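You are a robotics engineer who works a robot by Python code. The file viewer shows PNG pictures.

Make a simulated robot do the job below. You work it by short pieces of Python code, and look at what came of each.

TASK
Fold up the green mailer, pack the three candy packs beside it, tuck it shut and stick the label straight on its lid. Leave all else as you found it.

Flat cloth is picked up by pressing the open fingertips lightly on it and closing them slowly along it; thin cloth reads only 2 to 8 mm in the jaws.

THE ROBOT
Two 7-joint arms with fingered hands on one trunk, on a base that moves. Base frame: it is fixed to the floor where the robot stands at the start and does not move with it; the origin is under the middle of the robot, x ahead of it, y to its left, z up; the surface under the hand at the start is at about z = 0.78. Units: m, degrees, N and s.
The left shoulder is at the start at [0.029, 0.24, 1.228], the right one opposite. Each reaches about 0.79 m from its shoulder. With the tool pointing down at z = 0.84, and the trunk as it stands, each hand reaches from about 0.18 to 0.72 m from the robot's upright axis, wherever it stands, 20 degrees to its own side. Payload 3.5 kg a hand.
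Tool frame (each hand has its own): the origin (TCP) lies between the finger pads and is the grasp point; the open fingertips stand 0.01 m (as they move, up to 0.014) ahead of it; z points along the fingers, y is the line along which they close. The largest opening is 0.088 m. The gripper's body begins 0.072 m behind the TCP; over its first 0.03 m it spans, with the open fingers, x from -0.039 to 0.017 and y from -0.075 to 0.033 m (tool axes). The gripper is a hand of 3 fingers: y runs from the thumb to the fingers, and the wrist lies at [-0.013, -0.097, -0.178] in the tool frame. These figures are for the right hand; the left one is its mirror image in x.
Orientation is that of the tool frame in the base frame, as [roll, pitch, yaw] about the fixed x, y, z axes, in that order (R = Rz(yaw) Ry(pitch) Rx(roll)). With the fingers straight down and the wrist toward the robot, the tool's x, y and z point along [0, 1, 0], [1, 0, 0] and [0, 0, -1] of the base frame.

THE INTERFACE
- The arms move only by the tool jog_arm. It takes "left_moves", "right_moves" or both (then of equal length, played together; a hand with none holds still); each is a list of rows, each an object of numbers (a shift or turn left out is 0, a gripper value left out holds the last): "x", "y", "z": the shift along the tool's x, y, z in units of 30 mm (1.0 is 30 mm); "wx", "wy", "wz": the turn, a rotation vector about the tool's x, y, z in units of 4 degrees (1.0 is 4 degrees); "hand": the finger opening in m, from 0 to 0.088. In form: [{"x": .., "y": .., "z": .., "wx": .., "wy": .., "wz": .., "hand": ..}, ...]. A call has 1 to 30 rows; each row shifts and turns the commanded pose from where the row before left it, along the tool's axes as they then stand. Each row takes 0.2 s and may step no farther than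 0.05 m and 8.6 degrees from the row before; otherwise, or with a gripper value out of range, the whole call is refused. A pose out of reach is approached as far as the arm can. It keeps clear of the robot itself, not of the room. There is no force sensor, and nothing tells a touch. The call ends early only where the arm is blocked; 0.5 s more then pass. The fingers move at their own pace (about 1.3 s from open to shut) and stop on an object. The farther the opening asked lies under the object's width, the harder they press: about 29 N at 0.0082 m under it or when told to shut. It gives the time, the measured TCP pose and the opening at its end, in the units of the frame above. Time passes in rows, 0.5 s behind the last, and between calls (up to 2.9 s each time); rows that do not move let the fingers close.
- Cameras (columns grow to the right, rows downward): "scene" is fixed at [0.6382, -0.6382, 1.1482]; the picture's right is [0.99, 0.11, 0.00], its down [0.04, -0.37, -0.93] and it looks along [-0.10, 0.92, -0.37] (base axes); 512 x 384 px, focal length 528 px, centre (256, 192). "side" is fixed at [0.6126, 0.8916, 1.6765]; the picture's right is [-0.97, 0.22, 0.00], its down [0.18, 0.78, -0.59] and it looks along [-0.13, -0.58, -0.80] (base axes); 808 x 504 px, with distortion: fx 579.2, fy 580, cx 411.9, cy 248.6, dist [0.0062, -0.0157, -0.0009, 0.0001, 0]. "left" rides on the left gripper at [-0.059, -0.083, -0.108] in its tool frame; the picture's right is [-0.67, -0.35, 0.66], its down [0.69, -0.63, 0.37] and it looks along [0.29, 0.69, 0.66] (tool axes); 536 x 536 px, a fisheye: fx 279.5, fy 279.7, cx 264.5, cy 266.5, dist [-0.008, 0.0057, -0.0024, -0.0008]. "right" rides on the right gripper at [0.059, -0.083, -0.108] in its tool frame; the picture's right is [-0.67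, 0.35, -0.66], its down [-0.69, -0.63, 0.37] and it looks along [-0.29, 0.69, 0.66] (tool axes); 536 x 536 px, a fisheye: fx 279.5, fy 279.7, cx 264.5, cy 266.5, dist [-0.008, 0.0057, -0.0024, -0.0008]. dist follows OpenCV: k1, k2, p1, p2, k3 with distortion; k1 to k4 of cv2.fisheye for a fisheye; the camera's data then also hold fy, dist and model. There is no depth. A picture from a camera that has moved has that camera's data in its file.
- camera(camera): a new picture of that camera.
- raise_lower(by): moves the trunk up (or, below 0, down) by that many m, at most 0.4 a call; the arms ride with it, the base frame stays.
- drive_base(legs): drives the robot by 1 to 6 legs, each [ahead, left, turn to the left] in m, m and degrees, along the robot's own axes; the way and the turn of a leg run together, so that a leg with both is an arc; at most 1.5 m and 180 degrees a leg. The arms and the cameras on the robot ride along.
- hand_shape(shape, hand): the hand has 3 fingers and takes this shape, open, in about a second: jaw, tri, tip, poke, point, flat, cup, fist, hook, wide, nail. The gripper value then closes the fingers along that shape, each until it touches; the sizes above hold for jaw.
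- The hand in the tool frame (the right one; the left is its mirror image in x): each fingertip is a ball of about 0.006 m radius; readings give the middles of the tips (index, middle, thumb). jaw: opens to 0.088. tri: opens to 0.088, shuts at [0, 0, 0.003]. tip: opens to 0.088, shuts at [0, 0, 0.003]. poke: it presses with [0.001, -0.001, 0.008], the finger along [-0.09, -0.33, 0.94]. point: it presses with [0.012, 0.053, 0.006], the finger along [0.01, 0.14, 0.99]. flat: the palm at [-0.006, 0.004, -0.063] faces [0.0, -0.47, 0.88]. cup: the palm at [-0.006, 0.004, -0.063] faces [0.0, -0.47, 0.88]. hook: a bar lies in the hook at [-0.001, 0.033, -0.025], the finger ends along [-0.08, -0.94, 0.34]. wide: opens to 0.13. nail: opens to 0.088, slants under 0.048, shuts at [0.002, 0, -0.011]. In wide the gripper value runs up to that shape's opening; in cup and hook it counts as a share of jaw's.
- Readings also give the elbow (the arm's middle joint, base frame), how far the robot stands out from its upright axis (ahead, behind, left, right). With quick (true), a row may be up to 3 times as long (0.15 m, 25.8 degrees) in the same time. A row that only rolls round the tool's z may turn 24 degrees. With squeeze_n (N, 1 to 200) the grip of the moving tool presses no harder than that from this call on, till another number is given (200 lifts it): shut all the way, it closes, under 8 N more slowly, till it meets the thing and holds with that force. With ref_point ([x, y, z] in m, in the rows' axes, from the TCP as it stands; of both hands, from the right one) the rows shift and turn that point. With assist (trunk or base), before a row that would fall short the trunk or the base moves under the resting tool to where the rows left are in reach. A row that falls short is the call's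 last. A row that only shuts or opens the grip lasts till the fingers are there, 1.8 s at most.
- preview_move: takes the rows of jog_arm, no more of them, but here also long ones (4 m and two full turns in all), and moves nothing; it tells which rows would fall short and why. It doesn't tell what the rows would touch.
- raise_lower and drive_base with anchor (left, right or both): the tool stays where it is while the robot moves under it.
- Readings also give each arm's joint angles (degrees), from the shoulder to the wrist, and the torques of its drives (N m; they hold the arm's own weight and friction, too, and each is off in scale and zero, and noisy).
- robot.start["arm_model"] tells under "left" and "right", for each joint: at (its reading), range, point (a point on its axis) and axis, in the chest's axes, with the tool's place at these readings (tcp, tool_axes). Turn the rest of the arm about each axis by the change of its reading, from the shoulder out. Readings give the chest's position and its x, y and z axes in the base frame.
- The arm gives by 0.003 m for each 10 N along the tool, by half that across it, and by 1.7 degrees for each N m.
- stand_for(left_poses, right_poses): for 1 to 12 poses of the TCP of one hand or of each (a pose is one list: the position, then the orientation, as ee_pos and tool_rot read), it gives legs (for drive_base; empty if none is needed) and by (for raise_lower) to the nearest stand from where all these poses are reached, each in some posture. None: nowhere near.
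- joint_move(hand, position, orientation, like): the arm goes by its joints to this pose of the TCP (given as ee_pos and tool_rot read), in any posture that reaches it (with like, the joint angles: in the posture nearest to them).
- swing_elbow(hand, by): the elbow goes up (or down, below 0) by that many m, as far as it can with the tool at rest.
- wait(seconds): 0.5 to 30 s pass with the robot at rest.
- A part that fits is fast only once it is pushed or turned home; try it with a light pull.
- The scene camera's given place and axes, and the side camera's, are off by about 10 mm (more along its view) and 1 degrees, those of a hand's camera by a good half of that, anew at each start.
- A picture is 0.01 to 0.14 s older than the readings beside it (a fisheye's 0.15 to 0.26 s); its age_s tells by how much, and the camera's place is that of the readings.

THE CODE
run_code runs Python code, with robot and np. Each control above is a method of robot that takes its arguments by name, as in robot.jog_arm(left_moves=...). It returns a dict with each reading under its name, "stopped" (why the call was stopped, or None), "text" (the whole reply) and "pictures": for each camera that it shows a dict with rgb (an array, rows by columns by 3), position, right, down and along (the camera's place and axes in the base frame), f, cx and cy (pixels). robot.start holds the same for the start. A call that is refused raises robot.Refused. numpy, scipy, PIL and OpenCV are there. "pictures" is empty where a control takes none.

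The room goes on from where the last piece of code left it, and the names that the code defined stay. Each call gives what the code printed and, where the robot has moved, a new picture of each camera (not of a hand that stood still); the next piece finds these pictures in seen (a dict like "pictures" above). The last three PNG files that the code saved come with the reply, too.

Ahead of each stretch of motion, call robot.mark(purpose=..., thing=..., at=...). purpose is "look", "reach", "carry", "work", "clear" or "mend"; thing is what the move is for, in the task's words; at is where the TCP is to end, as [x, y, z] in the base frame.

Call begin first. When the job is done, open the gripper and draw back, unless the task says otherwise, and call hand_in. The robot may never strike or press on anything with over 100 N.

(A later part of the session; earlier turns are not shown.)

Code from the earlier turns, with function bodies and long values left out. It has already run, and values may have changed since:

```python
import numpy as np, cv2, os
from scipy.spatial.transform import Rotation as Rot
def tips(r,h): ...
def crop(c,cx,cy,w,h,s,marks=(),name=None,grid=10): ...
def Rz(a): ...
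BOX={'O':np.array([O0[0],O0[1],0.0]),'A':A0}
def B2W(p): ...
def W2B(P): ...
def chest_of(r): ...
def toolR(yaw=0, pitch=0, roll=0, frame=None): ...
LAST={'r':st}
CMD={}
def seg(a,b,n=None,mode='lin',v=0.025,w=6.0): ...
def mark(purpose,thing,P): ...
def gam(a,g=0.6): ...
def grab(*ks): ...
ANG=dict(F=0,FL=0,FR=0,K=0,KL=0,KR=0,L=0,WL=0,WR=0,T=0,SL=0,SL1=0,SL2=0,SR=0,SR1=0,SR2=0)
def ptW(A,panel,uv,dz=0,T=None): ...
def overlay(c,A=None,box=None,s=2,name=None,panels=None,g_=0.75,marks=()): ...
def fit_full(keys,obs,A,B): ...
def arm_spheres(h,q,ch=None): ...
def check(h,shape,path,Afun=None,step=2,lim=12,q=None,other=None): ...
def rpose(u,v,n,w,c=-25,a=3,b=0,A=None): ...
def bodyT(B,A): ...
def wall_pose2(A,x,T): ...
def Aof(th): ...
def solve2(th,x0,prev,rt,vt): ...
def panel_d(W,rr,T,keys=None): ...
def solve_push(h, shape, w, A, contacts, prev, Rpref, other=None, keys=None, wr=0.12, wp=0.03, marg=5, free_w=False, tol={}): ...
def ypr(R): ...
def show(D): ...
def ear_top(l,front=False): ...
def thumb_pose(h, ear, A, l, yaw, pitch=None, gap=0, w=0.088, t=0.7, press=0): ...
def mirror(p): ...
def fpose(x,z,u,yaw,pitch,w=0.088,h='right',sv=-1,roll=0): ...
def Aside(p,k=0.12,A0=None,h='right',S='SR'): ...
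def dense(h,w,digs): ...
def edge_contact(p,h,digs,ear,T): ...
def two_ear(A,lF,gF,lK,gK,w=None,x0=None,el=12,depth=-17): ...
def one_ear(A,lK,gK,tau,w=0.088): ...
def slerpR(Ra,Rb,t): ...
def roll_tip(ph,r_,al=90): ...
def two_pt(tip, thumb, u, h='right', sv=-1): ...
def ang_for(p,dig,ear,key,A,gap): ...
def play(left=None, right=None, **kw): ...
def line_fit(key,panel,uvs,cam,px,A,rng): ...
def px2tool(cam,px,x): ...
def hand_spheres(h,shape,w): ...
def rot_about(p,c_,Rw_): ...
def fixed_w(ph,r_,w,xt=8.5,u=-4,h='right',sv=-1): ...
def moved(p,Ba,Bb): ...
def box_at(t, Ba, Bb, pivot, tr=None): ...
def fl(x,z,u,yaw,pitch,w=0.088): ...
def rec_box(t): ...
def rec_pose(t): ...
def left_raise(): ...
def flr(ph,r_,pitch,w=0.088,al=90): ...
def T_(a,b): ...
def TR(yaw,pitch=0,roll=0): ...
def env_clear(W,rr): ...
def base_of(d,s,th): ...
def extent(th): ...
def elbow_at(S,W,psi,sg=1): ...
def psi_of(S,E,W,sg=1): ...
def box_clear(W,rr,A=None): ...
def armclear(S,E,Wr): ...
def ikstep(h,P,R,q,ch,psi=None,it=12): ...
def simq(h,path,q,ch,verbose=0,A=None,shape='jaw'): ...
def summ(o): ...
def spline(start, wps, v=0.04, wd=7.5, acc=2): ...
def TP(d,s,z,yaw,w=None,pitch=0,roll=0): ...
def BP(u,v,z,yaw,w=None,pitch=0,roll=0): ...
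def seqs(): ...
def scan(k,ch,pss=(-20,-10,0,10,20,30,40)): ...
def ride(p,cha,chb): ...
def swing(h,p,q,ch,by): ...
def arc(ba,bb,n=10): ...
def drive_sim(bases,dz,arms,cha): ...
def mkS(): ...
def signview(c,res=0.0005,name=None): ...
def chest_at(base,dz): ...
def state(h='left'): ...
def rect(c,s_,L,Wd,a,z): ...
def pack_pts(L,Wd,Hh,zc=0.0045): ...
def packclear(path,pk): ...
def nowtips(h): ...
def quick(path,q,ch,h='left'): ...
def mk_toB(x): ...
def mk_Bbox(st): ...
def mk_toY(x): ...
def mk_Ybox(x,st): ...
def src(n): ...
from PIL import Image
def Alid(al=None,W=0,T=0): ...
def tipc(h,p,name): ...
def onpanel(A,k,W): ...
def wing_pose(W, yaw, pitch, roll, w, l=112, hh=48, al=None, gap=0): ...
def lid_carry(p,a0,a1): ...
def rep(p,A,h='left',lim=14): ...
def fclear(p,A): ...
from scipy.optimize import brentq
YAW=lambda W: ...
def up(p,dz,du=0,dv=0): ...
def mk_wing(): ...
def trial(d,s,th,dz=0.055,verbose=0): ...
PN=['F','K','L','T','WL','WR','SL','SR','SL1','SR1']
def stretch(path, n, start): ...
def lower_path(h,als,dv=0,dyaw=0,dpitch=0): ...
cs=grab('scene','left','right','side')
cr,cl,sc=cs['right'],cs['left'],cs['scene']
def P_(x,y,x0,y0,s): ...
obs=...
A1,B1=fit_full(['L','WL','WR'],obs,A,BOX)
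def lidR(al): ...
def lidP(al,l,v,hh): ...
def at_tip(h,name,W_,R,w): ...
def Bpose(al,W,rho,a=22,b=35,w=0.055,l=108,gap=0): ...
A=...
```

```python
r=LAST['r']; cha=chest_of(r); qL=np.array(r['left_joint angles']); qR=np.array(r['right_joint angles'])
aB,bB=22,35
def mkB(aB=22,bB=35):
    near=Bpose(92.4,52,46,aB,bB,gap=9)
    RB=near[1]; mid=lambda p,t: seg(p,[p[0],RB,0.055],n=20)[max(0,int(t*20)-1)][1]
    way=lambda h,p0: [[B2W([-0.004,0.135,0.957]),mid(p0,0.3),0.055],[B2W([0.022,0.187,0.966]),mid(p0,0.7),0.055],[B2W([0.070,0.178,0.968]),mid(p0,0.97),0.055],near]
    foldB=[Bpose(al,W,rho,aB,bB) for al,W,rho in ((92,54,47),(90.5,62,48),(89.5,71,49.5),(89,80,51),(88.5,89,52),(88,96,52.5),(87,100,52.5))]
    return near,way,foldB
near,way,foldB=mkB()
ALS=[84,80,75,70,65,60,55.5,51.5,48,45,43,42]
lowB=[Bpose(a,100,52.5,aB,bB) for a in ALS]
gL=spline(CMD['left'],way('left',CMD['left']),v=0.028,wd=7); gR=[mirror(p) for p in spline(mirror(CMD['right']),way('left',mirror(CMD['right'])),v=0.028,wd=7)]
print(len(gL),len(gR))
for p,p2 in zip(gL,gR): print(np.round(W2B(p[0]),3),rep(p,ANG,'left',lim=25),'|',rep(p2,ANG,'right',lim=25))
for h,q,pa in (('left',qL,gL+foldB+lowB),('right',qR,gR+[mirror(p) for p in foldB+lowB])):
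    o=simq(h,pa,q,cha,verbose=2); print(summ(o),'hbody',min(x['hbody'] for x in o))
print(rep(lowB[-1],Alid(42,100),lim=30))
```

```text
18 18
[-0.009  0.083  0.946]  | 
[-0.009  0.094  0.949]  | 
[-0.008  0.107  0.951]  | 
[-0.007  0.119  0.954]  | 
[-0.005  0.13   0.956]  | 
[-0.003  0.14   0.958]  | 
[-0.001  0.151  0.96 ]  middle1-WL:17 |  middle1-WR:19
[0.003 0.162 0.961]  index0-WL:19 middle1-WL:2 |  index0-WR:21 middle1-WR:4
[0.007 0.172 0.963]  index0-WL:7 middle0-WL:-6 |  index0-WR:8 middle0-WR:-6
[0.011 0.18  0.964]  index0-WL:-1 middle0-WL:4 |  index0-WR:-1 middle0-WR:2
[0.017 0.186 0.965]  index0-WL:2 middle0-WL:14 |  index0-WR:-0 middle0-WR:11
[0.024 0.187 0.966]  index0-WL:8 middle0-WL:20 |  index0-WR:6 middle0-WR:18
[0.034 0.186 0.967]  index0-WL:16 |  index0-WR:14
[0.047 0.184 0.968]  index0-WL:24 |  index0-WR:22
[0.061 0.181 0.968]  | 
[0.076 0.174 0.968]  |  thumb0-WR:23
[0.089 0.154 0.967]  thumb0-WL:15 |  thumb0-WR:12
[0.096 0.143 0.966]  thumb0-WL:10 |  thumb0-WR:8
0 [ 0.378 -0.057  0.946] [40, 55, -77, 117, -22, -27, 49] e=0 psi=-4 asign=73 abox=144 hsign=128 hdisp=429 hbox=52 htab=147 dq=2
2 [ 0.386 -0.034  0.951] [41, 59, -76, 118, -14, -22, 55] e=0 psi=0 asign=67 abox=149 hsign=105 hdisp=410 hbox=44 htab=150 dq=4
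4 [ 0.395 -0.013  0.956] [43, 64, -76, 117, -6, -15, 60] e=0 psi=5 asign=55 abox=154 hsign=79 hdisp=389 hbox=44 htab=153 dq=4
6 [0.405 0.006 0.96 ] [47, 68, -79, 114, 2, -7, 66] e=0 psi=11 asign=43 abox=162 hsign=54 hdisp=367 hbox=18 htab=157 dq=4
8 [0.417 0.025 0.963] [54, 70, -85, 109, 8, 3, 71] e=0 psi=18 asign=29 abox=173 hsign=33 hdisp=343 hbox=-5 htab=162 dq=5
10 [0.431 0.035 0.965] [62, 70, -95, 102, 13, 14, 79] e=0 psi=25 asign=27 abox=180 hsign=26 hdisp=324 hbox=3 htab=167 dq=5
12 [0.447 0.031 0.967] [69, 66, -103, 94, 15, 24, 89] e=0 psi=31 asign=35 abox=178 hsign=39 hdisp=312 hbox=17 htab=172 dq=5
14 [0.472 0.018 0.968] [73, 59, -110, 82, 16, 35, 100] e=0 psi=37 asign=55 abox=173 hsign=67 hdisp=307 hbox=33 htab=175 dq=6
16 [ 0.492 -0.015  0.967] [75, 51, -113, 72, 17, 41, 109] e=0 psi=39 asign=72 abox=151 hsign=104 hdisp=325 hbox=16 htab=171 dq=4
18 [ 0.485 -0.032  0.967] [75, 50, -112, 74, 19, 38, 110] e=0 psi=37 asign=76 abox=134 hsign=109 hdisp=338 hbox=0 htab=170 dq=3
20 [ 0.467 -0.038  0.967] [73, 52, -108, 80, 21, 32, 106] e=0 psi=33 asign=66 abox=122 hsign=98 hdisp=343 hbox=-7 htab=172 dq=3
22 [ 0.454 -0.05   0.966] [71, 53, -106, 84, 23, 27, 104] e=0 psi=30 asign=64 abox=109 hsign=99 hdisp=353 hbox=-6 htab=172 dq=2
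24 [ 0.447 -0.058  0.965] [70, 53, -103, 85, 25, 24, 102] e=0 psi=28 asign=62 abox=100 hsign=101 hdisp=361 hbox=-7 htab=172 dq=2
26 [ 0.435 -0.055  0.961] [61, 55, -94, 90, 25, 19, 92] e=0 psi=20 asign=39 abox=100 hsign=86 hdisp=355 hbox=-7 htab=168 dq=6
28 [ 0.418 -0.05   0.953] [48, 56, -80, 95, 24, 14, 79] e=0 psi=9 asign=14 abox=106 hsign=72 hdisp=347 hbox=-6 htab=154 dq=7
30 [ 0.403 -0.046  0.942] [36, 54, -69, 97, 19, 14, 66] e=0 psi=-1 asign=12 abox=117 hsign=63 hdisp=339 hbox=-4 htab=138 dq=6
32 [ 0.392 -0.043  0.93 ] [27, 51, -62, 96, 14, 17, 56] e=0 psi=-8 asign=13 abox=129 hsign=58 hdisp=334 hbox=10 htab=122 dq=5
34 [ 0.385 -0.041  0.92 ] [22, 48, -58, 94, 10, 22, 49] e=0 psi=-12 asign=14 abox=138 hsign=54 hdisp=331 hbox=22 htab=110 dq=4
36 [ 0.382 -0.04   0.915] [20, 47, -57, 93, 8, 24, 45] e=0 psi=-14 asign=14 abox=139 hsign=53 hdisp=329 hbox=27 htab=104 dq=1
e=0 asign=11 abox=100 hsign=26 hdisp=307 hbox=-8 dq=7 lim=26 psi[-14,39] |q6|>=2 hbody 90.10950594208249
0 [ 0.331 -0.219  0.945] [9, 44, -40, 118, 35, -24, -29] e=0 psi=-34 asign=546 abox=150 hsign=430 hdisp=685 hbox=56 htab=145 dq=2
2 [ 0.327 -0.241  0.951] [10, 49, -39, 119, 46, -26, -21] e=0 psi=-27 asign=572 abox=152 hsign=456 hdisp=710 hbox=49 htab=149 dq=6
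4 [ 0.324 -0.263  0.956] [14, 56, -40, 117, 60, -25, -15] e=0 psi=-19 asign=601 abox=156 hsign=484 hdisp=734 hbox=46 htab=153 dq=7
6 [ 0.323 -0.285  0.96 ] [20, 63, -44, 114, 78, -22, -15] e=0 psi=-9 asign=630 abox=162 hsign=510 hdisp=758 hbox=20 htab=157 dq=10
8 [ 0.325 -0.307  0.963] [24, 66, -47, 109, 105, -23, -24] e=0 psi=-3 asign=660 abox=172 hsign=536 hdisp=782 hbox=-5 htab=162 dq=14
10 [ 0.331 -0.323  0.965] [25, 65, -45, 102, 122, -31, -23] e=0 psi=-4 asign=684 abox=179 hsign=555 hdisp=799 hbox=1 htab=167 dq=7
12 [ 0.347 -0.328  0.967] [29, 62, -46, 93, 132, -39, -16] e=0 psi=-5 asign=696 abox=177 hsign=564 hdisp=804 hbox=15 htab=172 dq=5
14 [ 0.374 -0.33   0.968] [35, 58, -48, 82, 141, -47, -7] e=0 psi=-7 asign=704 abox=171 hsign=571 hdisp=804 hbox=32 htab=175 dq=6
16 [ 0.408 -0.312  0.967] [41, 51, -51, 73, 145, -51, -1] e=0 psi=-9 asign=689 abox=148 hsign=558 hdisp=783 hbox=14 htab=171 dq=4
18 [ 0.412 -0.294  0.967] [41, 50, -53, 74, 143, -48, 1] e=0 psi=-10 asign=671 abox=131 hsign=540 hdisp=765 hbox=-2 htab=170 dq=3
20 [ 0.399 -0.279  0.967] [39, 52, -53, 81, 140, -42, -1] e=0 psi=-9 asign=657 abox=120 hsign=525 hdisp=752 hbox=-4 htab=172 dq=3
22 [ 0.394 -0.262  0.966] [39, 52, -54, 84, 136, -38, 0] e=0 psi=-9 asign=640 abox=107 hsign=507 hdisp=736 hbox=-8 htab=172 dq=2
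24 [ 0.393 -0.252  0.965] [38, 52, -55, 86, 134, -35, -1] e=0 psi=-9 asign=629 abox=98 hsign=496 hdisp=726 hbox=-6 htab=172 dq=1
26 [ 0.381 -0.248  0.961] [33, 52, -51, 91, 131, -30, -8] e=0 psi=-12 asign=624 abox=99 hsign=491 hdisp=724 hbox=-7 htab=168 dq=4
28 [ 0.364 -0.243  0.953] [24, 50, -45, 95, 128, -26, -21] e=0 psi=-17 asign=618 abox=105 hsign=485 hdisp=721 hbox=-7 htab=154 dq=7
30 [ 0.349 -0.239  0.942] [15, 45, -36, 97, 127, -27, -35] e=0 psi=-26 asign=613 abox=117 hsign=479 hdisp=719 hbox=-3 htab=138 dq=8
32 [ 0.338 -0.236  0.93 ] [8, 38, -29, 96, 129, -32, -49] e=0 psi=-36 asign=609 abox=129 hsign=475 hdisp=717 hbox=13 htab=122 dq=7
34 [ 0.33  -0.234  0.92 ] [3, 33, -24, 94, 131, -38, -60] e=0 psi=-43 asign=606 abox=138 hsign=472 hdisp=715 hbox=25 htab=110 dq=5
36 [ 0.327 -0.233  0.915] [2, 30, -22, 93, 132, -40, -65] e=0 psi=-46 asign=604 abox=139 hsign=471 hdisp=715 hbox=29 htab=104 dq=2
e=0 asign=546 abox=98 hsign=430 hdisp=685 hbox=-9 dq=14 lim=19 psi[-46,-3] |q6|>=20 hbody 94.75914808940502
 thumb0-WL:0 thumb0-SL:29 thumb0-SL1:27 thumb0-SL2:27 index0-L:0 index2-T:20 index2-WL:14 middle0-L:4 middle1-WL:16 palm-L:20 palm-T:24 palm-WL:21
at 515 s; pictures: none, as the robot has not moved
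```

```python
def Bpose2(al,W,a,b,lag=0,w=0.055,l=110,gap=0,hfin=None,rho=None):
    R=lidR(al+lag)@toolR(-a,0,-(90-b)); A=Alid(al,W)
    mk=lambda rho: at_tip('left','thumb',ptW(A,'WL',(157+l,113+rho),dz=-8-gap),R,w)
    if rho is not None: return mk(rho)
    def f(rho):
        p=mk(rho); n,Cn,rr=hand_spheres('left','jaw',w); m=np.array([s in('index0','middle0') for s in n]); Wp=p[0]+Cn@R.T
        return (-np.array([onpanel(A,'L',x)[2] for x in Wp[m]])-1.5-rr[m]*1000).min()
    return mk(brentq(f,10,80))
def planB(a,b,lag_end,l_end=114):
    near=Bpose2(92.4,52,a,b,gap=9,rho=46)
    foldB=[Bpose2(al,W,a,b,rho=rho) for al,W,rho in ((92,54,47),(90.5,62,48),(89.5,71,49.5),(89,80,51),(88.5,89,51.5),(88,96,52))]
    als=[87]+ALS; lowB=[Bpose2(x,100,a,b,lag=lag_end*(87-x)/45,l=110+(l_end-110)*(87-x)/45) for x in als]
    return near,foldB,lowB
def way2(p0,near):
    mid=lambda t: seg(p0,near,n=20)[max(0,int(t*20)-1)][1]
    return [[B2W([0.002,0.118,0.992]),mid(0.3),0.055],[B2W([0.026,0.146,1.022]),mid(0.6),0.055],[B2W([0.062,0.156,1.020]),mid(0.88),0.055],[B2W([0.080,0.152,0.992]),mid(1.0),0.055],near]
for a,b,lag in ((22,35,20),(22,48,0),(22,48,15),(24,55,0),(24,55,-10),(24,55,12)):
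    near,foldB,lowB=planB(a,b,lag); gL=spline(CMD['left'],way2(CMD['left'],near),v=0.025,wd=7)
    o=simq('left',gL+foldB+lowB,qL,cha); n1=len(gL)
    print(a,b,lag,'way',summ(o[:n1]),'\n   low',summ(o[n1:]),'\n   ',rep(lowB[0],Alid(87,100),lim=16),'\n   ',rep(lowB[-1],Alid(42,100),lim=16),np.round(onpanel(Alid(42,100),'WL',tipc('left',lowB[-1],'thumb'))-[157,113,0]),np.round(onpanel(Alid(42,100),'L',tipc('left',lowB[-1],'index'))-[157,0,0]))
```

```text
22 35 20 way e=0 asign=73 abox=143 hsign=92 hdisp=335 hbox=9 dq=6 lim=23 psi[-4,48] |q6|>=1 
   low e=0 asign=10 abox=100 hsign=59 hdisp=332 hbox=-10 dq=6 lim=25 psi[6,46] |q6|>=17 
     thumb0-WL:-0 index0-L:0 index2-WL:13 middle0-L:3 middle1-WL:16 
     thumb0-WL:0 index0-L:1 middle0-L:-0 middle0-WL:14 [114.  50.  -8.] [97. 84. -8.]
22 48 0 way e=0 asign=74 abox=138 hsign=107 hdisp=370 hbox=9 dq=10 lim=12 psi[-4,57] |q6|>=1 
   low e=0 asign=35 abox=103 hsign=71 hdisp=363 hbox=-7 dq=16 lim=14 psi[-29,55] |q6|>=1 
     thumb0-WL:0 index0-L:0 index2-T:11 index2-WL:11 middle0-L:4 middle0-WL:16 palm-L:11 palm-T:12 palm-WL:14 
     thumb0-WL:0 index0-L:-0 index2-T:11 index2-WL:11 middle0-L:4 middle0-WL:16 palm-L:13 palm-T:12 [114.  53.  -8.] [117.  83.  -7.]
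22 48 15 way e=0 asign=74 abox=138 hsign=107 hdisp=370 hbox=9 dq=10 lim=12 psi[-4,57] |q6|>=1 
   low e=0 asign=33 abox=103 hsign=75 hdisp=365 hbox=-7 dq=13 lim=14 psi[-20,55] |q6|>=0 
     thumb0-WL:0 index0-L:0 index2-T:11 index2-WL:11 middle0-L:4 middle0-WL:16 palm-L:11 palm-T:12 palm-WL:14 
     thumb0-WL:0 index0-L:0 middle0-L:2 middle0-WL:15 [114.  51.  -8.] [101.  83.  -7.]
24 55 0 way e=0 asign=75 abox=136 hsign=114 hdisp=390 hbox=10 dq=13 lim=5 psi[-4,64] |q6|>=5 
   low e=0 asign=46 abox=104 hsign=87 hdisp=382 hbox=-7 dq=19 lim=8 psi[-36,61] |q6|>=1 
     thumb0-WL:0 index0-L:0 index2-T:8 index2-WL:11 middle0-L:5 palm-L:7 palm-T:3 palm-WL:12 
     thumb0-WL:0 index0-L:-0 index2-T:8 index2-WL:13 middle0-L:5 palm-L:11 palm-T:3 palm-WL:16 [114.  51.  -8.] [116.  81.  -7.]
24 55 -10 way e=0 asign=75 abox=136 hsign=114 hdisp=390 hbox=10 dq=13 lim=5 psi[-4,64] |q6|>=5 
   low e=0 asign=46 abox=105 hsign=84 hdisp=379 hbox=-7 dq=21 lim=8 psi[-45,61] |q6|>=1 
     thumb0-WL:0 index0-L:0 index2-T:8 index2-WL:11 middle0-L:5 palm-L:7 palm-T:3 palm-WL:12 
     thumb0-WL:0 index0-L:-0 index2-T:-1 index2-WL:13 middle0-L:6 middle2-T:13 middle2-WL:12 palm-T:2 [114.  50.  -8.] [127.  81.  -7.]
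24 55 12 way e=0 asign=75 abox=136 hsign=114 hdisp=390 hbox=10 dq=13 lim=5 psi[-4,64] |q6|>=5 
   low e=0 asign=45 abox=104 hsign=90 hdisp=384 hbox=-7 dq=17 lim=8 psi[-25,61] |q6|>=1 
     thumb0-WL:0 index0-L:0 index2-T:8 index2-WL:11 middle0-L:5 palm-L:7 palm-T:3 palm-WL:12 
     thumb0-WL:0 index0-L:-0 middle0-L:3 palm-L:10 palm-T:11 palm-WL:12 [114.  51.  -8.] [104.  81.  -7.]
at 515 s; pictures: none, as the robot has not moved
```

```python
aB,bB,lagB=22,48,14
near,foldB,lowB=planB(aB,bB,lagB)
gL=spline(CMD['left'],way2(CMD['left'],near),v=0.025,wd=7); gR=[mirror(p) for p in spline(mirror(CMD['right']),way2(mirror(CMD['right']),near),v=0.025,wd=7)]
print(len(gL),len(gR))
okk=True
for p,p2 in zip(gL,gR): print(np.round(W2B(p[0]),3),rep(p,ANG,'left',lim=20),'|',rep(p2,ANG,'right',lim=20))
for h,q,pa in (('left',qL,gL+foldB+lowB),('right',qR,gR+[mirror(p) for p in foldB+lowB])):
    o=simq(h,pa,q,cha,verbose=3); print(summ(o),'hbody',min(x['hbody'] for x in o)); okk&=min(x['hbox'] for x in o[:len(gL)])>=5 and min(x['asign'] for x in o)>25 and max(x['e'] for x in o)<1
print(okk)
if okk:
    mark('mend','green mailer lid wings',near[0]); r=play(left=gL,right=gR)
```

```text
17 17
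[-0.008  0.082  0.95 ]  | 
[-0.007  0.09   0.96 ]  | 
[-0.005  0.1    0.971]  | 
[-0.002  0.109  0.982]  | 
[0.002 0.117 0.991]  | 
[0.006 0.125 1.   ]  | 
[0.011 0.133 1.01 ]  | 
[0.017 0.139 1.017]  | 
[0.024 0.145 1.022]  | 
[0.032 0.149 1.022]  middle0-WL:19 |  middle0-WR:19
[0.042 0.152 1.022]  middle0-WL:17 |  middle0-WR:16
[0.053 0.155 1.021]  index0-L:20 index0-WL:17 middle0-WL:19 |  index0-L:20 index0-WR:17 middle0-WR:19
[0.063 0.156 1.02 ]  index0-L:17 index0-T:20 index0-WL:18 |  index0-L:17 index0-WR:18
[0.071 0.155 1.009]  thumb0-WL:15 index0-L:17 index0-WL:16 |  thumb0-WR:13 index0-L:17 index0-WR:16
[0.08  0.152 0.992]  thumb0-WL:7 |  thumb0-WR:4
[0.09  0.147 0.977]  thumb0-WL:9 |  thumb0-WR:7
[0.096 0.143 0.969]  thumb0-WL:10 |  thumb0-WR:8
0 [ 0.379 -0.058  0.95 ] [40, 55, -78, 118, -20, -28, 49] e=0 psi=-4 asign=74 abox=145 hsign=131 hdisp=432 hbox=53 htab=151 dq=2
3 [ 0.392 -0.034  0.982] [48, 63, -78, 122, -1, -27, 57] e=0 psi=4 asign=82 abox=158 hsign=115 hdisp=428 hbox=43 htab=180 dq=7
6 [ 0.411 -0.015  1.01 ] [59, 69, -83, 121, 19, -19, 64] e=0 psi=12 asign=97 abox=175 hsign=107 hdisp=423 hbox=35 htab=208 dq=7
9 [ 0.435 -0.005  1.022] [76, 70, -99, 113, 39, -6, 67] e=0 psi=24 asign=108 abox=182 hsign=109 hdisp=412 hbox=20 htab=224 dq=7
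12 [ 0.467 -0.006  1.02 ] [96, 59, -127, 98, 47, 18, 79] e=0 psi=46 asign=122 abox=179 hsign=119 hdisp=396 hbox=19 htab=228 dq=8
15 [ 0.491 -0.022  0.977] [93, 47, -135, 82, 46, 33, 92] e=0 psi=57 asign=117 abox=145 hsign=121 hdisp=371 hbox=11 htab=181 dq=5
18 [ 0.476 -0.035  0.969] [90, 48, -129, 85, 50, 26, 86] e=0 psi=51 asign=109 abox=126 hsign=116 hdisp=376 hbox=-6 htab=175 dq=4
21 [ 0.454 -0.05   0.968] [85, 51, -120, 92, 57, 17, 78] e=0 psi=41 asign=103 abox=110 hsign=116 hdisp=390 hbox=-4 htab=175 dq=3
24 [ 0.442 -0.057  0.966] [75, 55, -106, 96, 62, 6, 67] e=0 psi=28 asign=87 abox=103 hsign=112 hdisp=394 hbox=-6 htab=175 dq=8
27 [ 0.418 -0.05   0.954] [46, 57, -73, 103, 53, -10, 57] e=0 psi=1 asign=37 abox=107 hsign=91 hdisp=384 hbox=-4 htab=158 dq=9
30 [ 0.397 -0.044  0.935] [29, 52, -59, 106, 37, -11, 53] e=0 psi=-12 asign=39 abox=120 hsign=81 hdisp=374 hbox=7 htab=134 dq=5
33 [ 0.386 -0.041  0.919] [20, 49, -53, 105, 27, -7, 47] e=0 psi=-19 asign=42 abox=134 hsign=76 hdisp=367 hbox=22 htab=114 dq=3
35 [ 0.383 -0.04   0.914] [18, 47, -52, 104, 25, -5, 45] e=0 psi=-20 asign=43 abox=138 hsign=74 hdisp=365 hbox=26 htab=109 dq=1
e=0 asign=34 abox=103 hsign=74 hdisp=365 hbox=-7 dq=13 lim=12 psi[-20,57] |q6|>=0 hbody 87.85024482164445
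0 [ 0.331 -0.218  0.949] [8, 43, -40, 119, 35, -26, -29] e=0 psi=-35 asign=544 abox=151 hsign=429 hdisp=685 hbox=57 htab=149 dq=2
3 [ 0.333 -0.244  0.982] [12, 48, -33, 122, 52, -38, -11] e=0 psi=-31 asign=576 abox=160 hsign=462 hdisp=717 hbox=46 htab=180 dq=6
6 [ 0.339 -0.27   1.01 ] [17, 53, -29, 120, 70, -46, 5] e=0 psi=-26 asign=609 abox=175 hsign=496 hdisp=750 hbox=35 htab=208 dq=6
9 [ 0.355 -0.291  1.022] [24, 56, -29, 112, 87, -51, 16] e=0 psi=-23 asign=637 abox=181 hsign=523 hdisp=773 hbox=20 htab=224 dq=6
12 [ 0.383 -0.307  1.02 ] [31, 54, -32, 98, 104, -56, 23] e=0 psi=-23 asign=660 abox=177 hsign=545 hdisp=787 hbox=19 htab=228 dq=5
15 [ 0.411 -0.305  0.977] [35, 46, -35, 82, 111, -59, 22] e=0 psi=-26 asign=661 abox=143 hsign=550 hdisp=776 hbox=8 htab=181 dq=4
18 [ 0.405 -0.287  0.969] [33, 46, -36, 86, 106, -55, 23] e=0 psi=-26 asign=642 abox=124 hsign=532 hdisp=758 hbox=-5 htab=175 dq=3
21 [ 0.395 -0.262  0.968] [31, 46, -37, 92, 99, -51, 27] e=0 psi=-26 asign=618 abox=109 hsign=507 hdisp=736 hbox=-4 htab=175 dq=2
24 [ 0.387 -0.25   0.966] [28, 45, -37, 96, 93, -47, 28] e=0 psi=-27 asign=605 abox=101 hsign=493 hdisp=724 hbox=-6 htab=175 dq=2
27 [ 0.363 -0.243  0.954] [20, 45, -35, 103, 83, -38, 21] e=0 psi=-29 asign=597 abox=106 hsign=485 hdisp=720 hbox=-3 htab=158 dq=3
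30 [ 0.343 -0.237  0.935] [11, 44, -34, 106, 77, -28, 8] e=0 psi=-31 asign=591 abox=120 hsign=478 hdisp=716 hbox=10 htab=134 dq=5
33 [ 0.331 -0.234  0.919] [8, 44, -36, 105, 81, -17, -9] e=0 psi=-30 asign=586 abox=134 hsign=474 hdisp=714 hbox=25 htab=114 dq=6
35 [ 0.328 -0.233  0.914] [8, 44, -38, 105, 85, -13, -17] e=0 psi=-28 asign=585 abox=139 hsign=473 hdisp=714 hbox=29 htab=109 dq=3
e=0 asign=544 abox=101 hsign=429 hdisp=685 hbox=-7 dq=6 lim=22 psi[-35,-23] |q6|>=13 hbody 94.06293882355305
True
t 519.1 stopped None base [-0.0268, -0.0229, -2.2]
  left B [0.0951 0.144  0.9668] [-176.8, 43.0, 67.5] w 0.0545 jaw q [89.5, 47.3, -130.2, 80.1, 40.1, 30.3, 96.3] elb [-0.1096  0.3817  1.3146]
  right B [ 0.0949 -0.142   0.971 ] [-176.9, -42.8, 107.3] w 0.0551 jaw q [35.5, 45.0, -35.0, 80.6, 110.7, -59.0, 21.5] elb [-0.2078 -0.407   1.1222]
  err left [-0.5  0.9 -1.9] [ 0.1 -0.1 -0.1] tipsB [[0.123, 0.1266, 0.9661], [0.127, 0.1366, 0.9564], [0.0622, 0.1552, 0.9668]]
  err right [-0.6  1.1  2.3] [ 0.1 -0.1 -0. ] tipsB [[0.1228, -0.1239, 0.9692], [0.1279, -0.1337, 0.961], [0.0633, -0.154, 0.9709]]
at 519 s; pictures: scene, right, left, side
```

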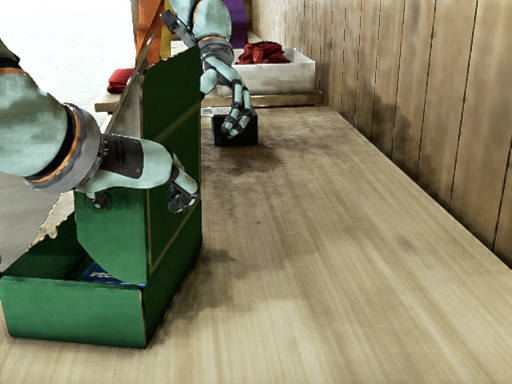

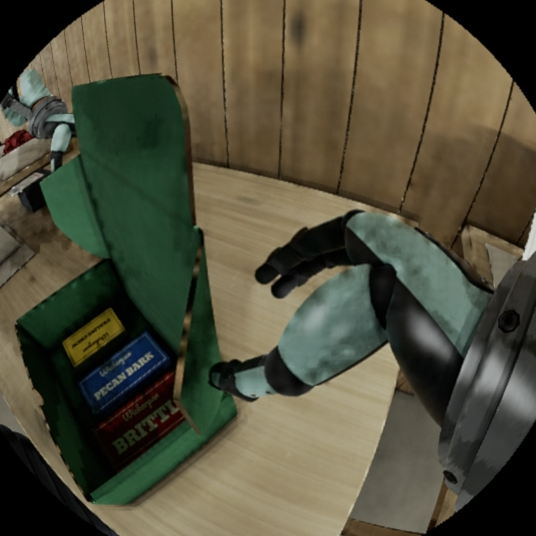

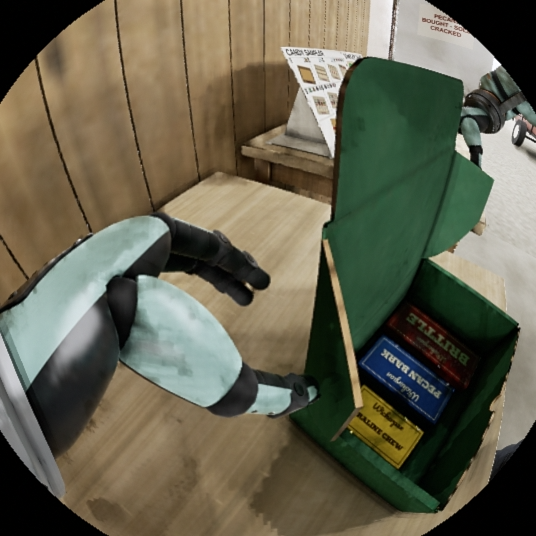

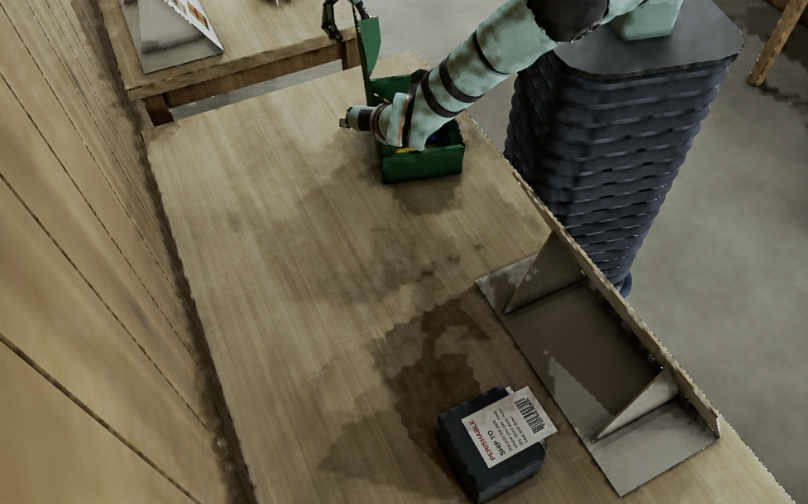

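```python
lb=lambda x: Bpose2(x,100,aB,bB,lag=lagB*(87-x)/45,l=110+4*(87-x)/45)
pL=foldB+[lb(x) for x in (86,83,79,75,72.5)]
mark('work','green mailer wings and lid',lb(42)[0])
r=play(left=pL,right=[mirror(p) for p in pL])
cs=grab('scene','left','right')
A=Alid(72.5,100)
overlay(cs['right'],A,box=(0,40,340,536),s=2,name='o1.png',panels=PN)
overlay(cs['left'],A,box=(200,40,536,536),s=2,name='o2.png',panels=PN)
overlay(cs['scene'],A,box=(0,40,260,360),s=3,name='o3.png',panels=PN)
```

```text
t 521.9 stopped None base [-0.0268, -0.0229, -2.2]
  left B [0.0301 0.1009 0.957 ] [165.3, 36.0, 55.9] w 0.0579 jaw q [52.6, 58.1, -80.2, 103.1, 42.4, -7.5, 72.1] elb [-0.1921  0.4644  1.2002]
  right B [ 0.0307 -0.0987  0.9574] [165.2, -36.2, 118.7] w 0.0525 jaw q [21.0, 45.5, -34.8, 102.8, 83.8, -40.1, 23.8] elb [-0.2729 -0.4237  1.0855]
  err left [-1.3  0.7  0.7] [ 0.2  0.1 -0. ] tipsB [[0.0585, 0.0826, 0.9641], [0.0637, 0.0934, 0.9555], [-0.0021, 0.1117, 0.9473]]
  err right [-0.6  1.4  1.1] [0.1 0.1 0.1] tipsB [[0.0582, -0.0806, 0.9646], [0.0611, -0.0916, 0.9557], [0.0034, -0.1097, 0.9482]]
at 522 s; pictures: scene, right, left, side, o1.png, o2.png, o3.png
```

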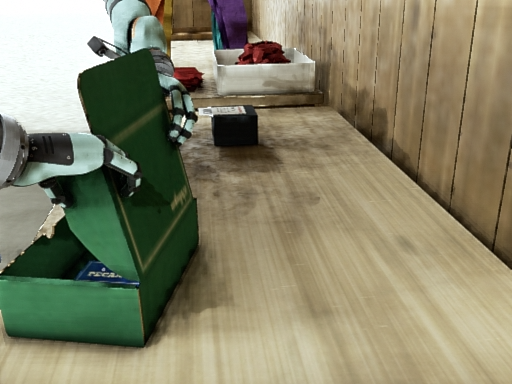

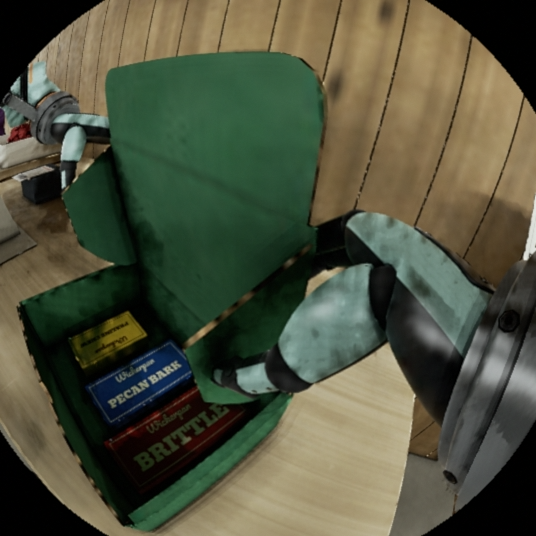

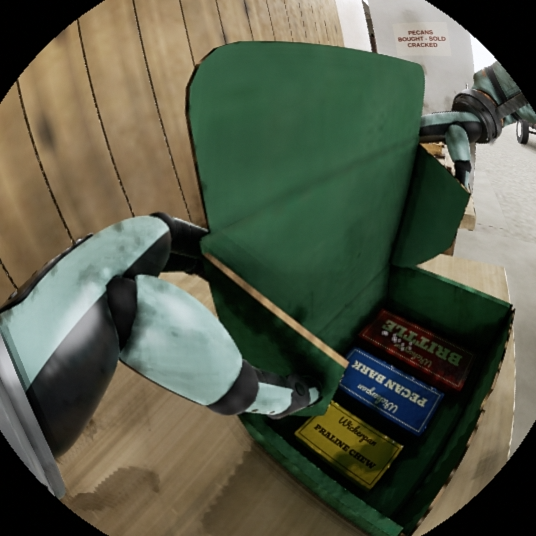

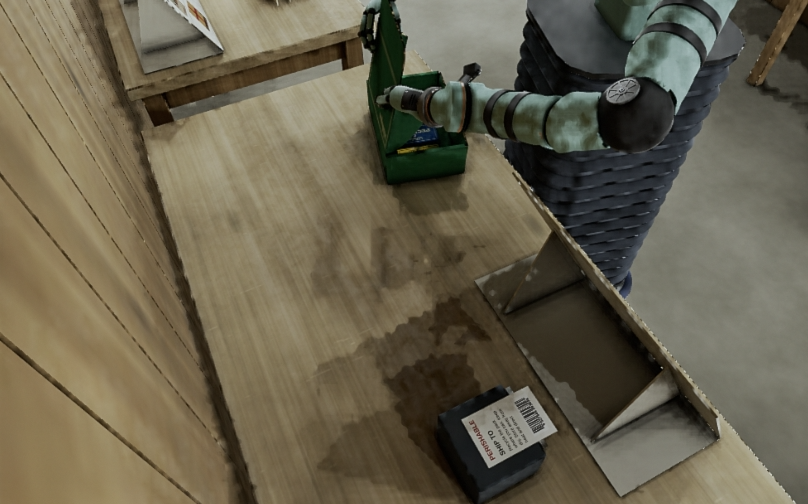

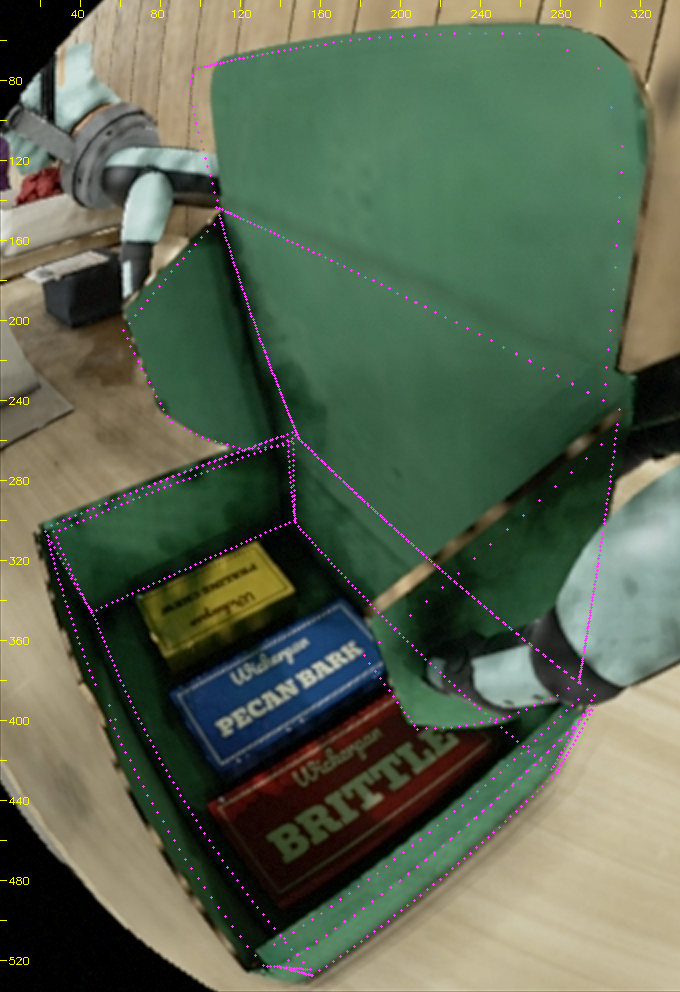

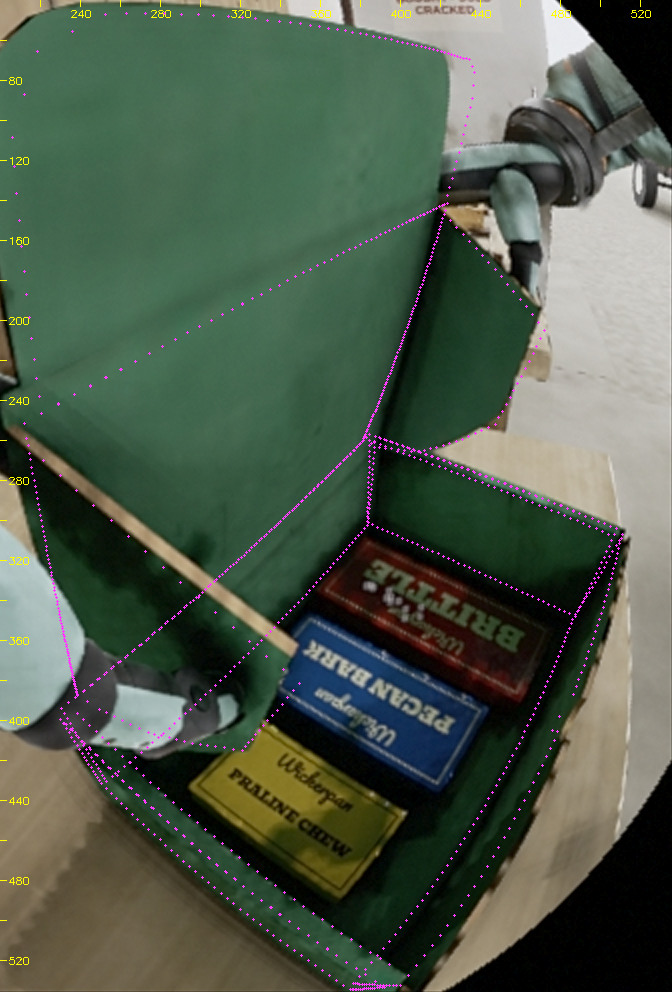

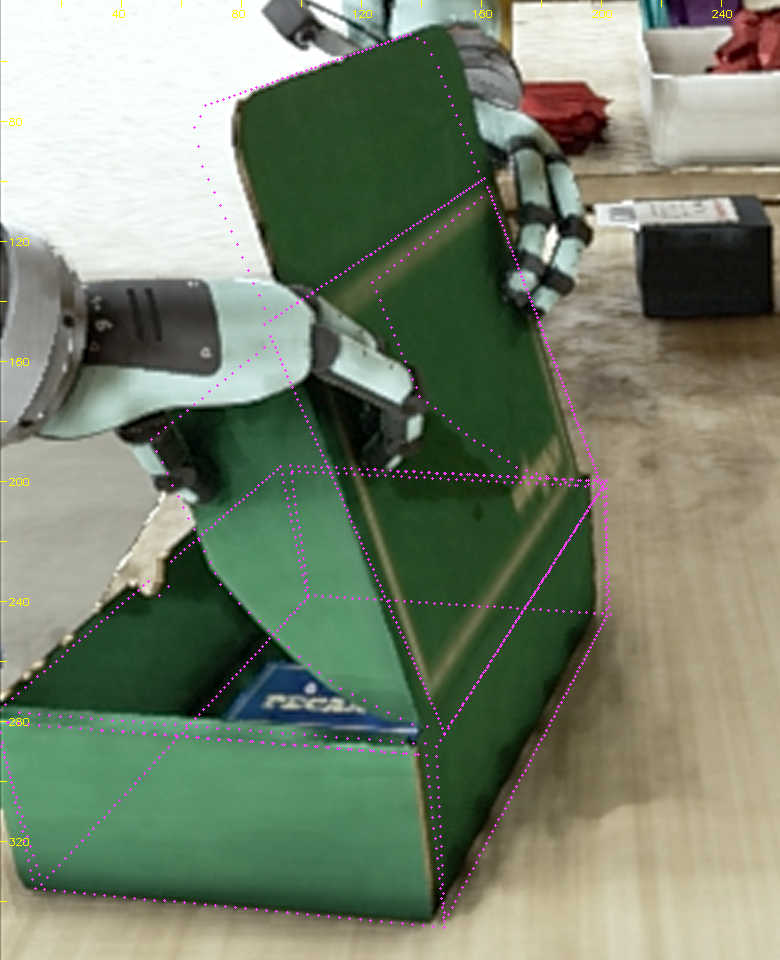

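```python
cr,cl,sc=cs['right'],cs['left'],cs['scene']
Image.fromarray(gam(crop(sc,105,290,220,140,5,(),grid=10),0.75)).save('o1.png')
Image.fromarray(gam(crop(cs['left'],400,400,272,272,4,(),grid=20),0.7)).save('o2.png')
sd=grab('side')['side']
Image.fromarray(gam(crop(sd,420,120,160,160,6,(),grid=10),0.7)).save('o3.png')
print({h:(r[h+'_fingertips'],r[h+'_gripper_width']) for h in ('left','right')})
```

```text
{'left': ([[-0.0048, 0.034, 0.0035], [0.0099, 0.0328, 0.0031], [-0.0004, -0.0352, 0.0034]], 0.0579), 'right': ([[0.0052, 0.0331, 0.0035], [-0.0089, 0.0298, 0.0033], [-0.0015, -0.0307, 0.0025]], 0.0525)}
at 522 s; pictures: o1.png, o2.png, o3.png
```

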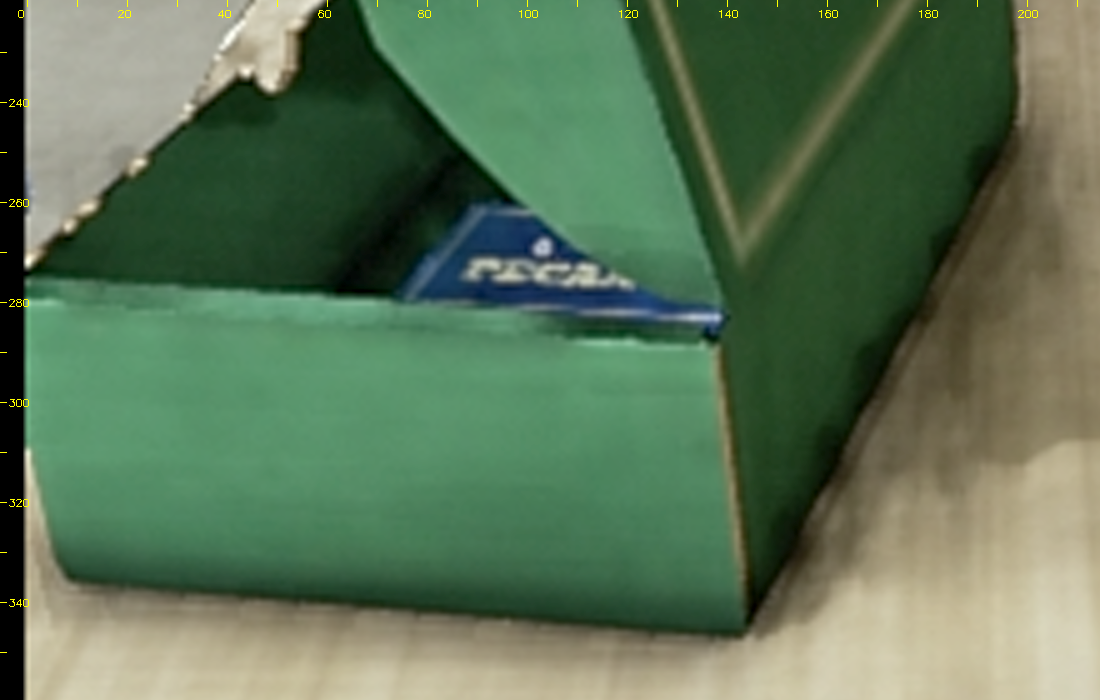

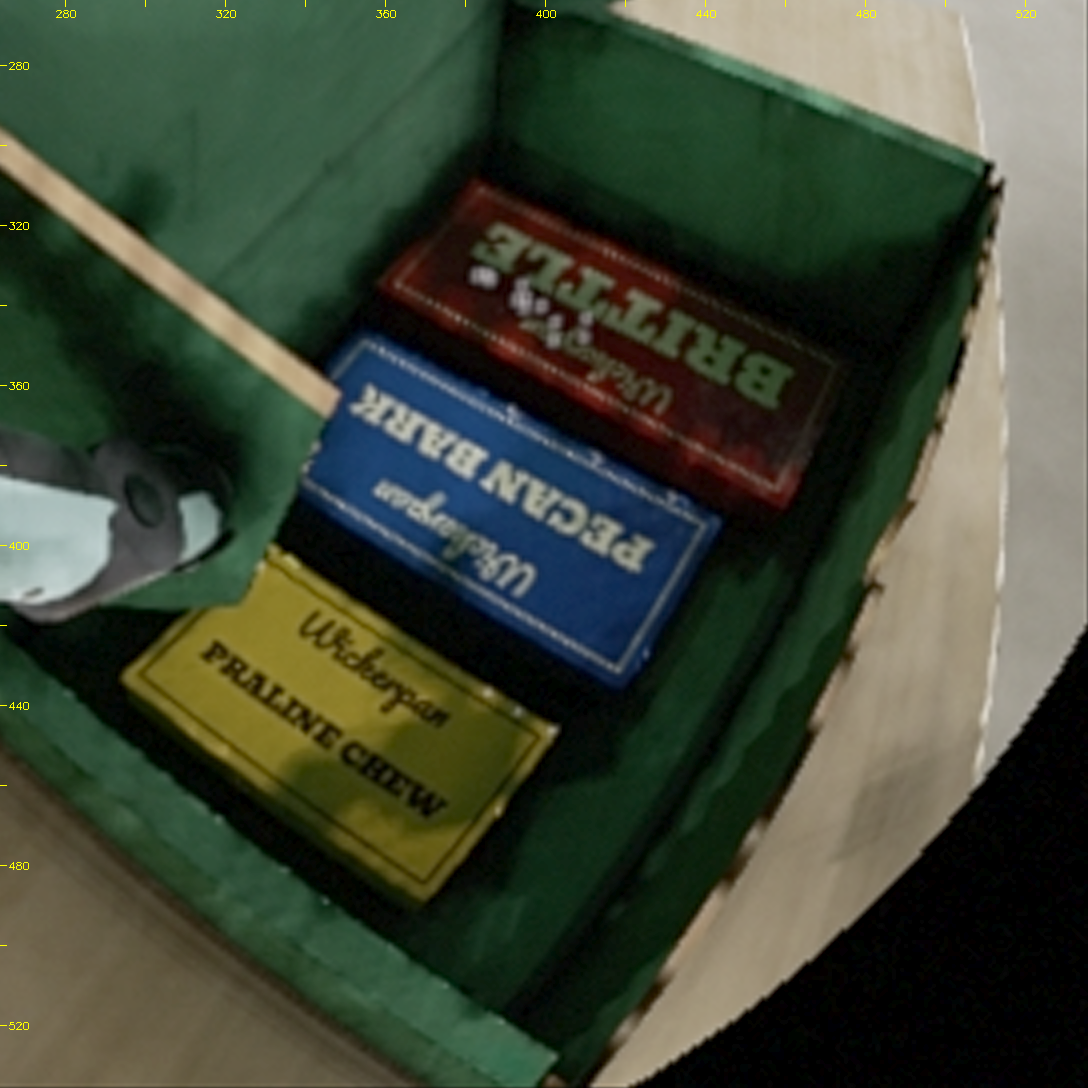

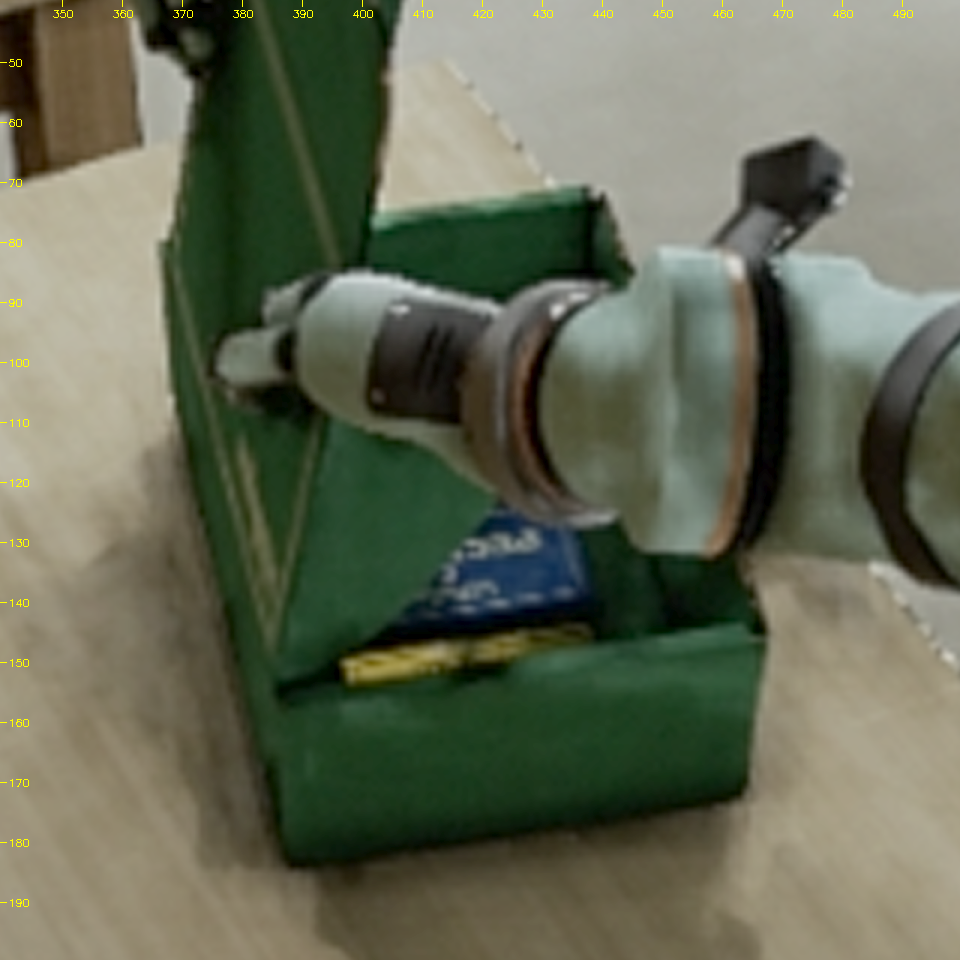

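```python
obs=[(sc,'B',(81,-125),(143.2,346.3)),(sc,'B',(81,125),(197.5,244)),(sc,'B',(-81,-125),(8.5,335.5)),(sc,'K',(157,-122),(138,286)),(sc,'K',(157,122),(196,198.5)),
(sc,'T',(380,-104),P_(237,112,0,40,3)),(sc,'T',(380,104),P_(452,32,0,40,3)),
(cr,'WR',(286,-180),P_(368,612,0,40,2)),(cr,'WL',(286,180),P_(124,312,0,40,2)),(cr,'L',(315,-113),P_(632,374,0,40,2)),(cr,'SL',(-82,199),P_(44,526,0,40,2)),
(cl,'WL',(286,180),P_(295,648,200,40,2)),(cl,'WR',(286,-180),P_(540,302,200,40,2)),(cl,'SR',(-82,-199),P_(624,532,200,40,2)),(cl,'WL',(228,180),(323,414))]
A=Alid(76,100); A.update(pu=-0.081,bp=0)
A1,B1=fit_full(['K','L','WL','WR','bp','T'],obs,A,BOX)
print('alpha rel',180-A1['K']-A1['L'],np.round(W2B(B1['O'])*1000,1),B1['A']-BOX['A'], 'back edge z',ptW(A1,'B',(81,0))[2])
```

```text
{'K': 89.934, 'L': 11.383, 'WL': 101.75, 'WR': 99.446, 'bp': 0.038, 'T': 0.922} [ 0.3594 -0.1353  0.    ] -2.2 [ 0.5  0.1  1.  -0.9  0.5 -1.   0.3  0.2 -0.6  0.  -0.3 -1.5 -0.3 -1.5  0.4  0.1 -0.2 -2.1  0.4  1.3 -1.8  0.9 -1.8  0.7  0.1  2.7 -0.6  0.7  2.5
 -1.2]
alpha rel 78.68284768039968 [-5.8  2.4  0. ] 0.47294559249141566 back edge z 0.7816925904978824
at 522 s; pictures: none, as the robot has not moved
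```

```python
BOX.update(B1); ANG.update(K=89.9,L=A1['L'],WL=101,WR=99.5); ALn=180-ANG['K']-ANG['L']
def status(A=None):
    r=LAST['r']; A=A or ANG
    for h,k in (('left','WL'),('right','WR')):
        print(h,'thumb on wing',np.round(onpanel(A,k,tips(r,h)[2])-[157,113 if h=='left' else -113,0],1),'fingers on lid',[np.round(onpanel(A,'L',t)-[157,0,0],1).tolist() for t in tips(r,h)[:2]])
status()
def lbs(x,lag,l): return Bpose2(x,100,aB,bB,lag=lag,l=l)
cur=CMD['left']; lagn=72.5+lagB*14.5/45-ALn; ln=onpanel(ANG,'WL',tipc('left',cur,'thumb'))[0]-157; print(lagn,ln)
def low_stage(als,a0,lag0,l0,a1,lag1,l1):
    return [lbs(x,np.interp(x,[a1,a0],[lag1,lag0]),np.interp(x,[a1,a0],[l1,l0])) for x in als]
pL=low_stage([77,74,70.5,67,63.5,61,60],ALn,lagn,ln,60,4,ln-6)
pR=[mirror(p) for p in pL]
print([np.round((W2B(p[0])-W2B(q[0]))*1000,1).tolist() for q,p in zip([CMD['left']]+pL[:-1],pL)])
print(np.round((W2B(pR[0][0])-W2B(CMD['right'][0]))*1000,1))
cha=chest_of(r); o=simq('left',pL,np.array(r['left_joint angles']),cha); print(summ(o))
r=play(left=pL,right=pR)
cs=grab('scene','left','right')
A=Alid(60,100)
overlay(cs['right'],A,box=(0,40,340,536),s=2,name='o1.png',panels=PN)
overlay(cs['left'],A,box=(200,40,536,536),s=2,name='o2.png',panels=PN)
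overlay(cs['scene'],A,box=(0,40,260,360),s=3,name='o3.png',panels=PN)
status(A)
```

```text
left thumb on wing [102.8  57.2  -7.3] fingers on lid [[107.4, 79.6, -5.0], [97.9, 90.4, -8.4]]
right thumb on wing [102.9 -53.1  -8.1] fingers on lid [[108.2, -83.5, -3.4], [98.9, -94.6, -4.5]]
-1.705785378792413 102.74418354063187
[[-1.0, 2.8, -1.8], [-4.6, -0.0, -3.9], [-5.0, -0.0, -4.8], [-4.6, -0.0, -5.0], [-4.2, -0.0, -5.3], [-2.7, 0.0, -3.9], [-1.0, 0.0, -1.6]]
[ 0.6  2.7 -1.8]
e=0 asign=33 abox=121 hsign=79 hdisp=369 hbox=-7 dq=5 lim=39 psi[-11,6] |q6|>=8
t 523.8 stopped None base [-0.0268, -0.0229, -2.2]
  left B [0.0132 0.1022 0.9299] [152.4, 28.8, 49.5] w 0.0545 jaw q [28.6, 53.0, -59.7, 105.7, 23.9, -9.2, 64.0] elb [-0.254   0.4698  1.1193]
  right B [ 0.0139 -0.1     0.9298] [152.2, -28.8, 126.2] w 0.054 jaw q [11.8, 43.2, -34.3, 104.6, 79.9, -26.0, 2.8] elb [-0.3151 -0.4177  1.0621]
  err left [-1.6  2.1 -0.2] [-0.  -0.1 -0.1] tipsB [[0.0387, 0.084, 0.9439], [0.0462, 0.0948, 0.936], [-0.0141, 0.113, 0.9134]]
  err right [-0.9  0.1 -0.3] [-0.1  0.2 -0.1] tipsB [[0.0389, -0.0819, 0.9431], [0.0447, -0.0924, 0.936], [-0.0144, -0.1108, 0.9137]]
left thumb on wing [95.7 53.9 -9.5] fingers on lid [[95.8, 84.0, -6.3], [85.2, 94.8, -8.9]]
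right thumb on wing [ 96.2 -54.3  -7.4] fingers on lid [[95.0, -81.9, -6.1], [86.0, -92.4, -7.6]]
at 524 s; pictures: scene, right, left, side, o1.png, o2.png, o3.png
```

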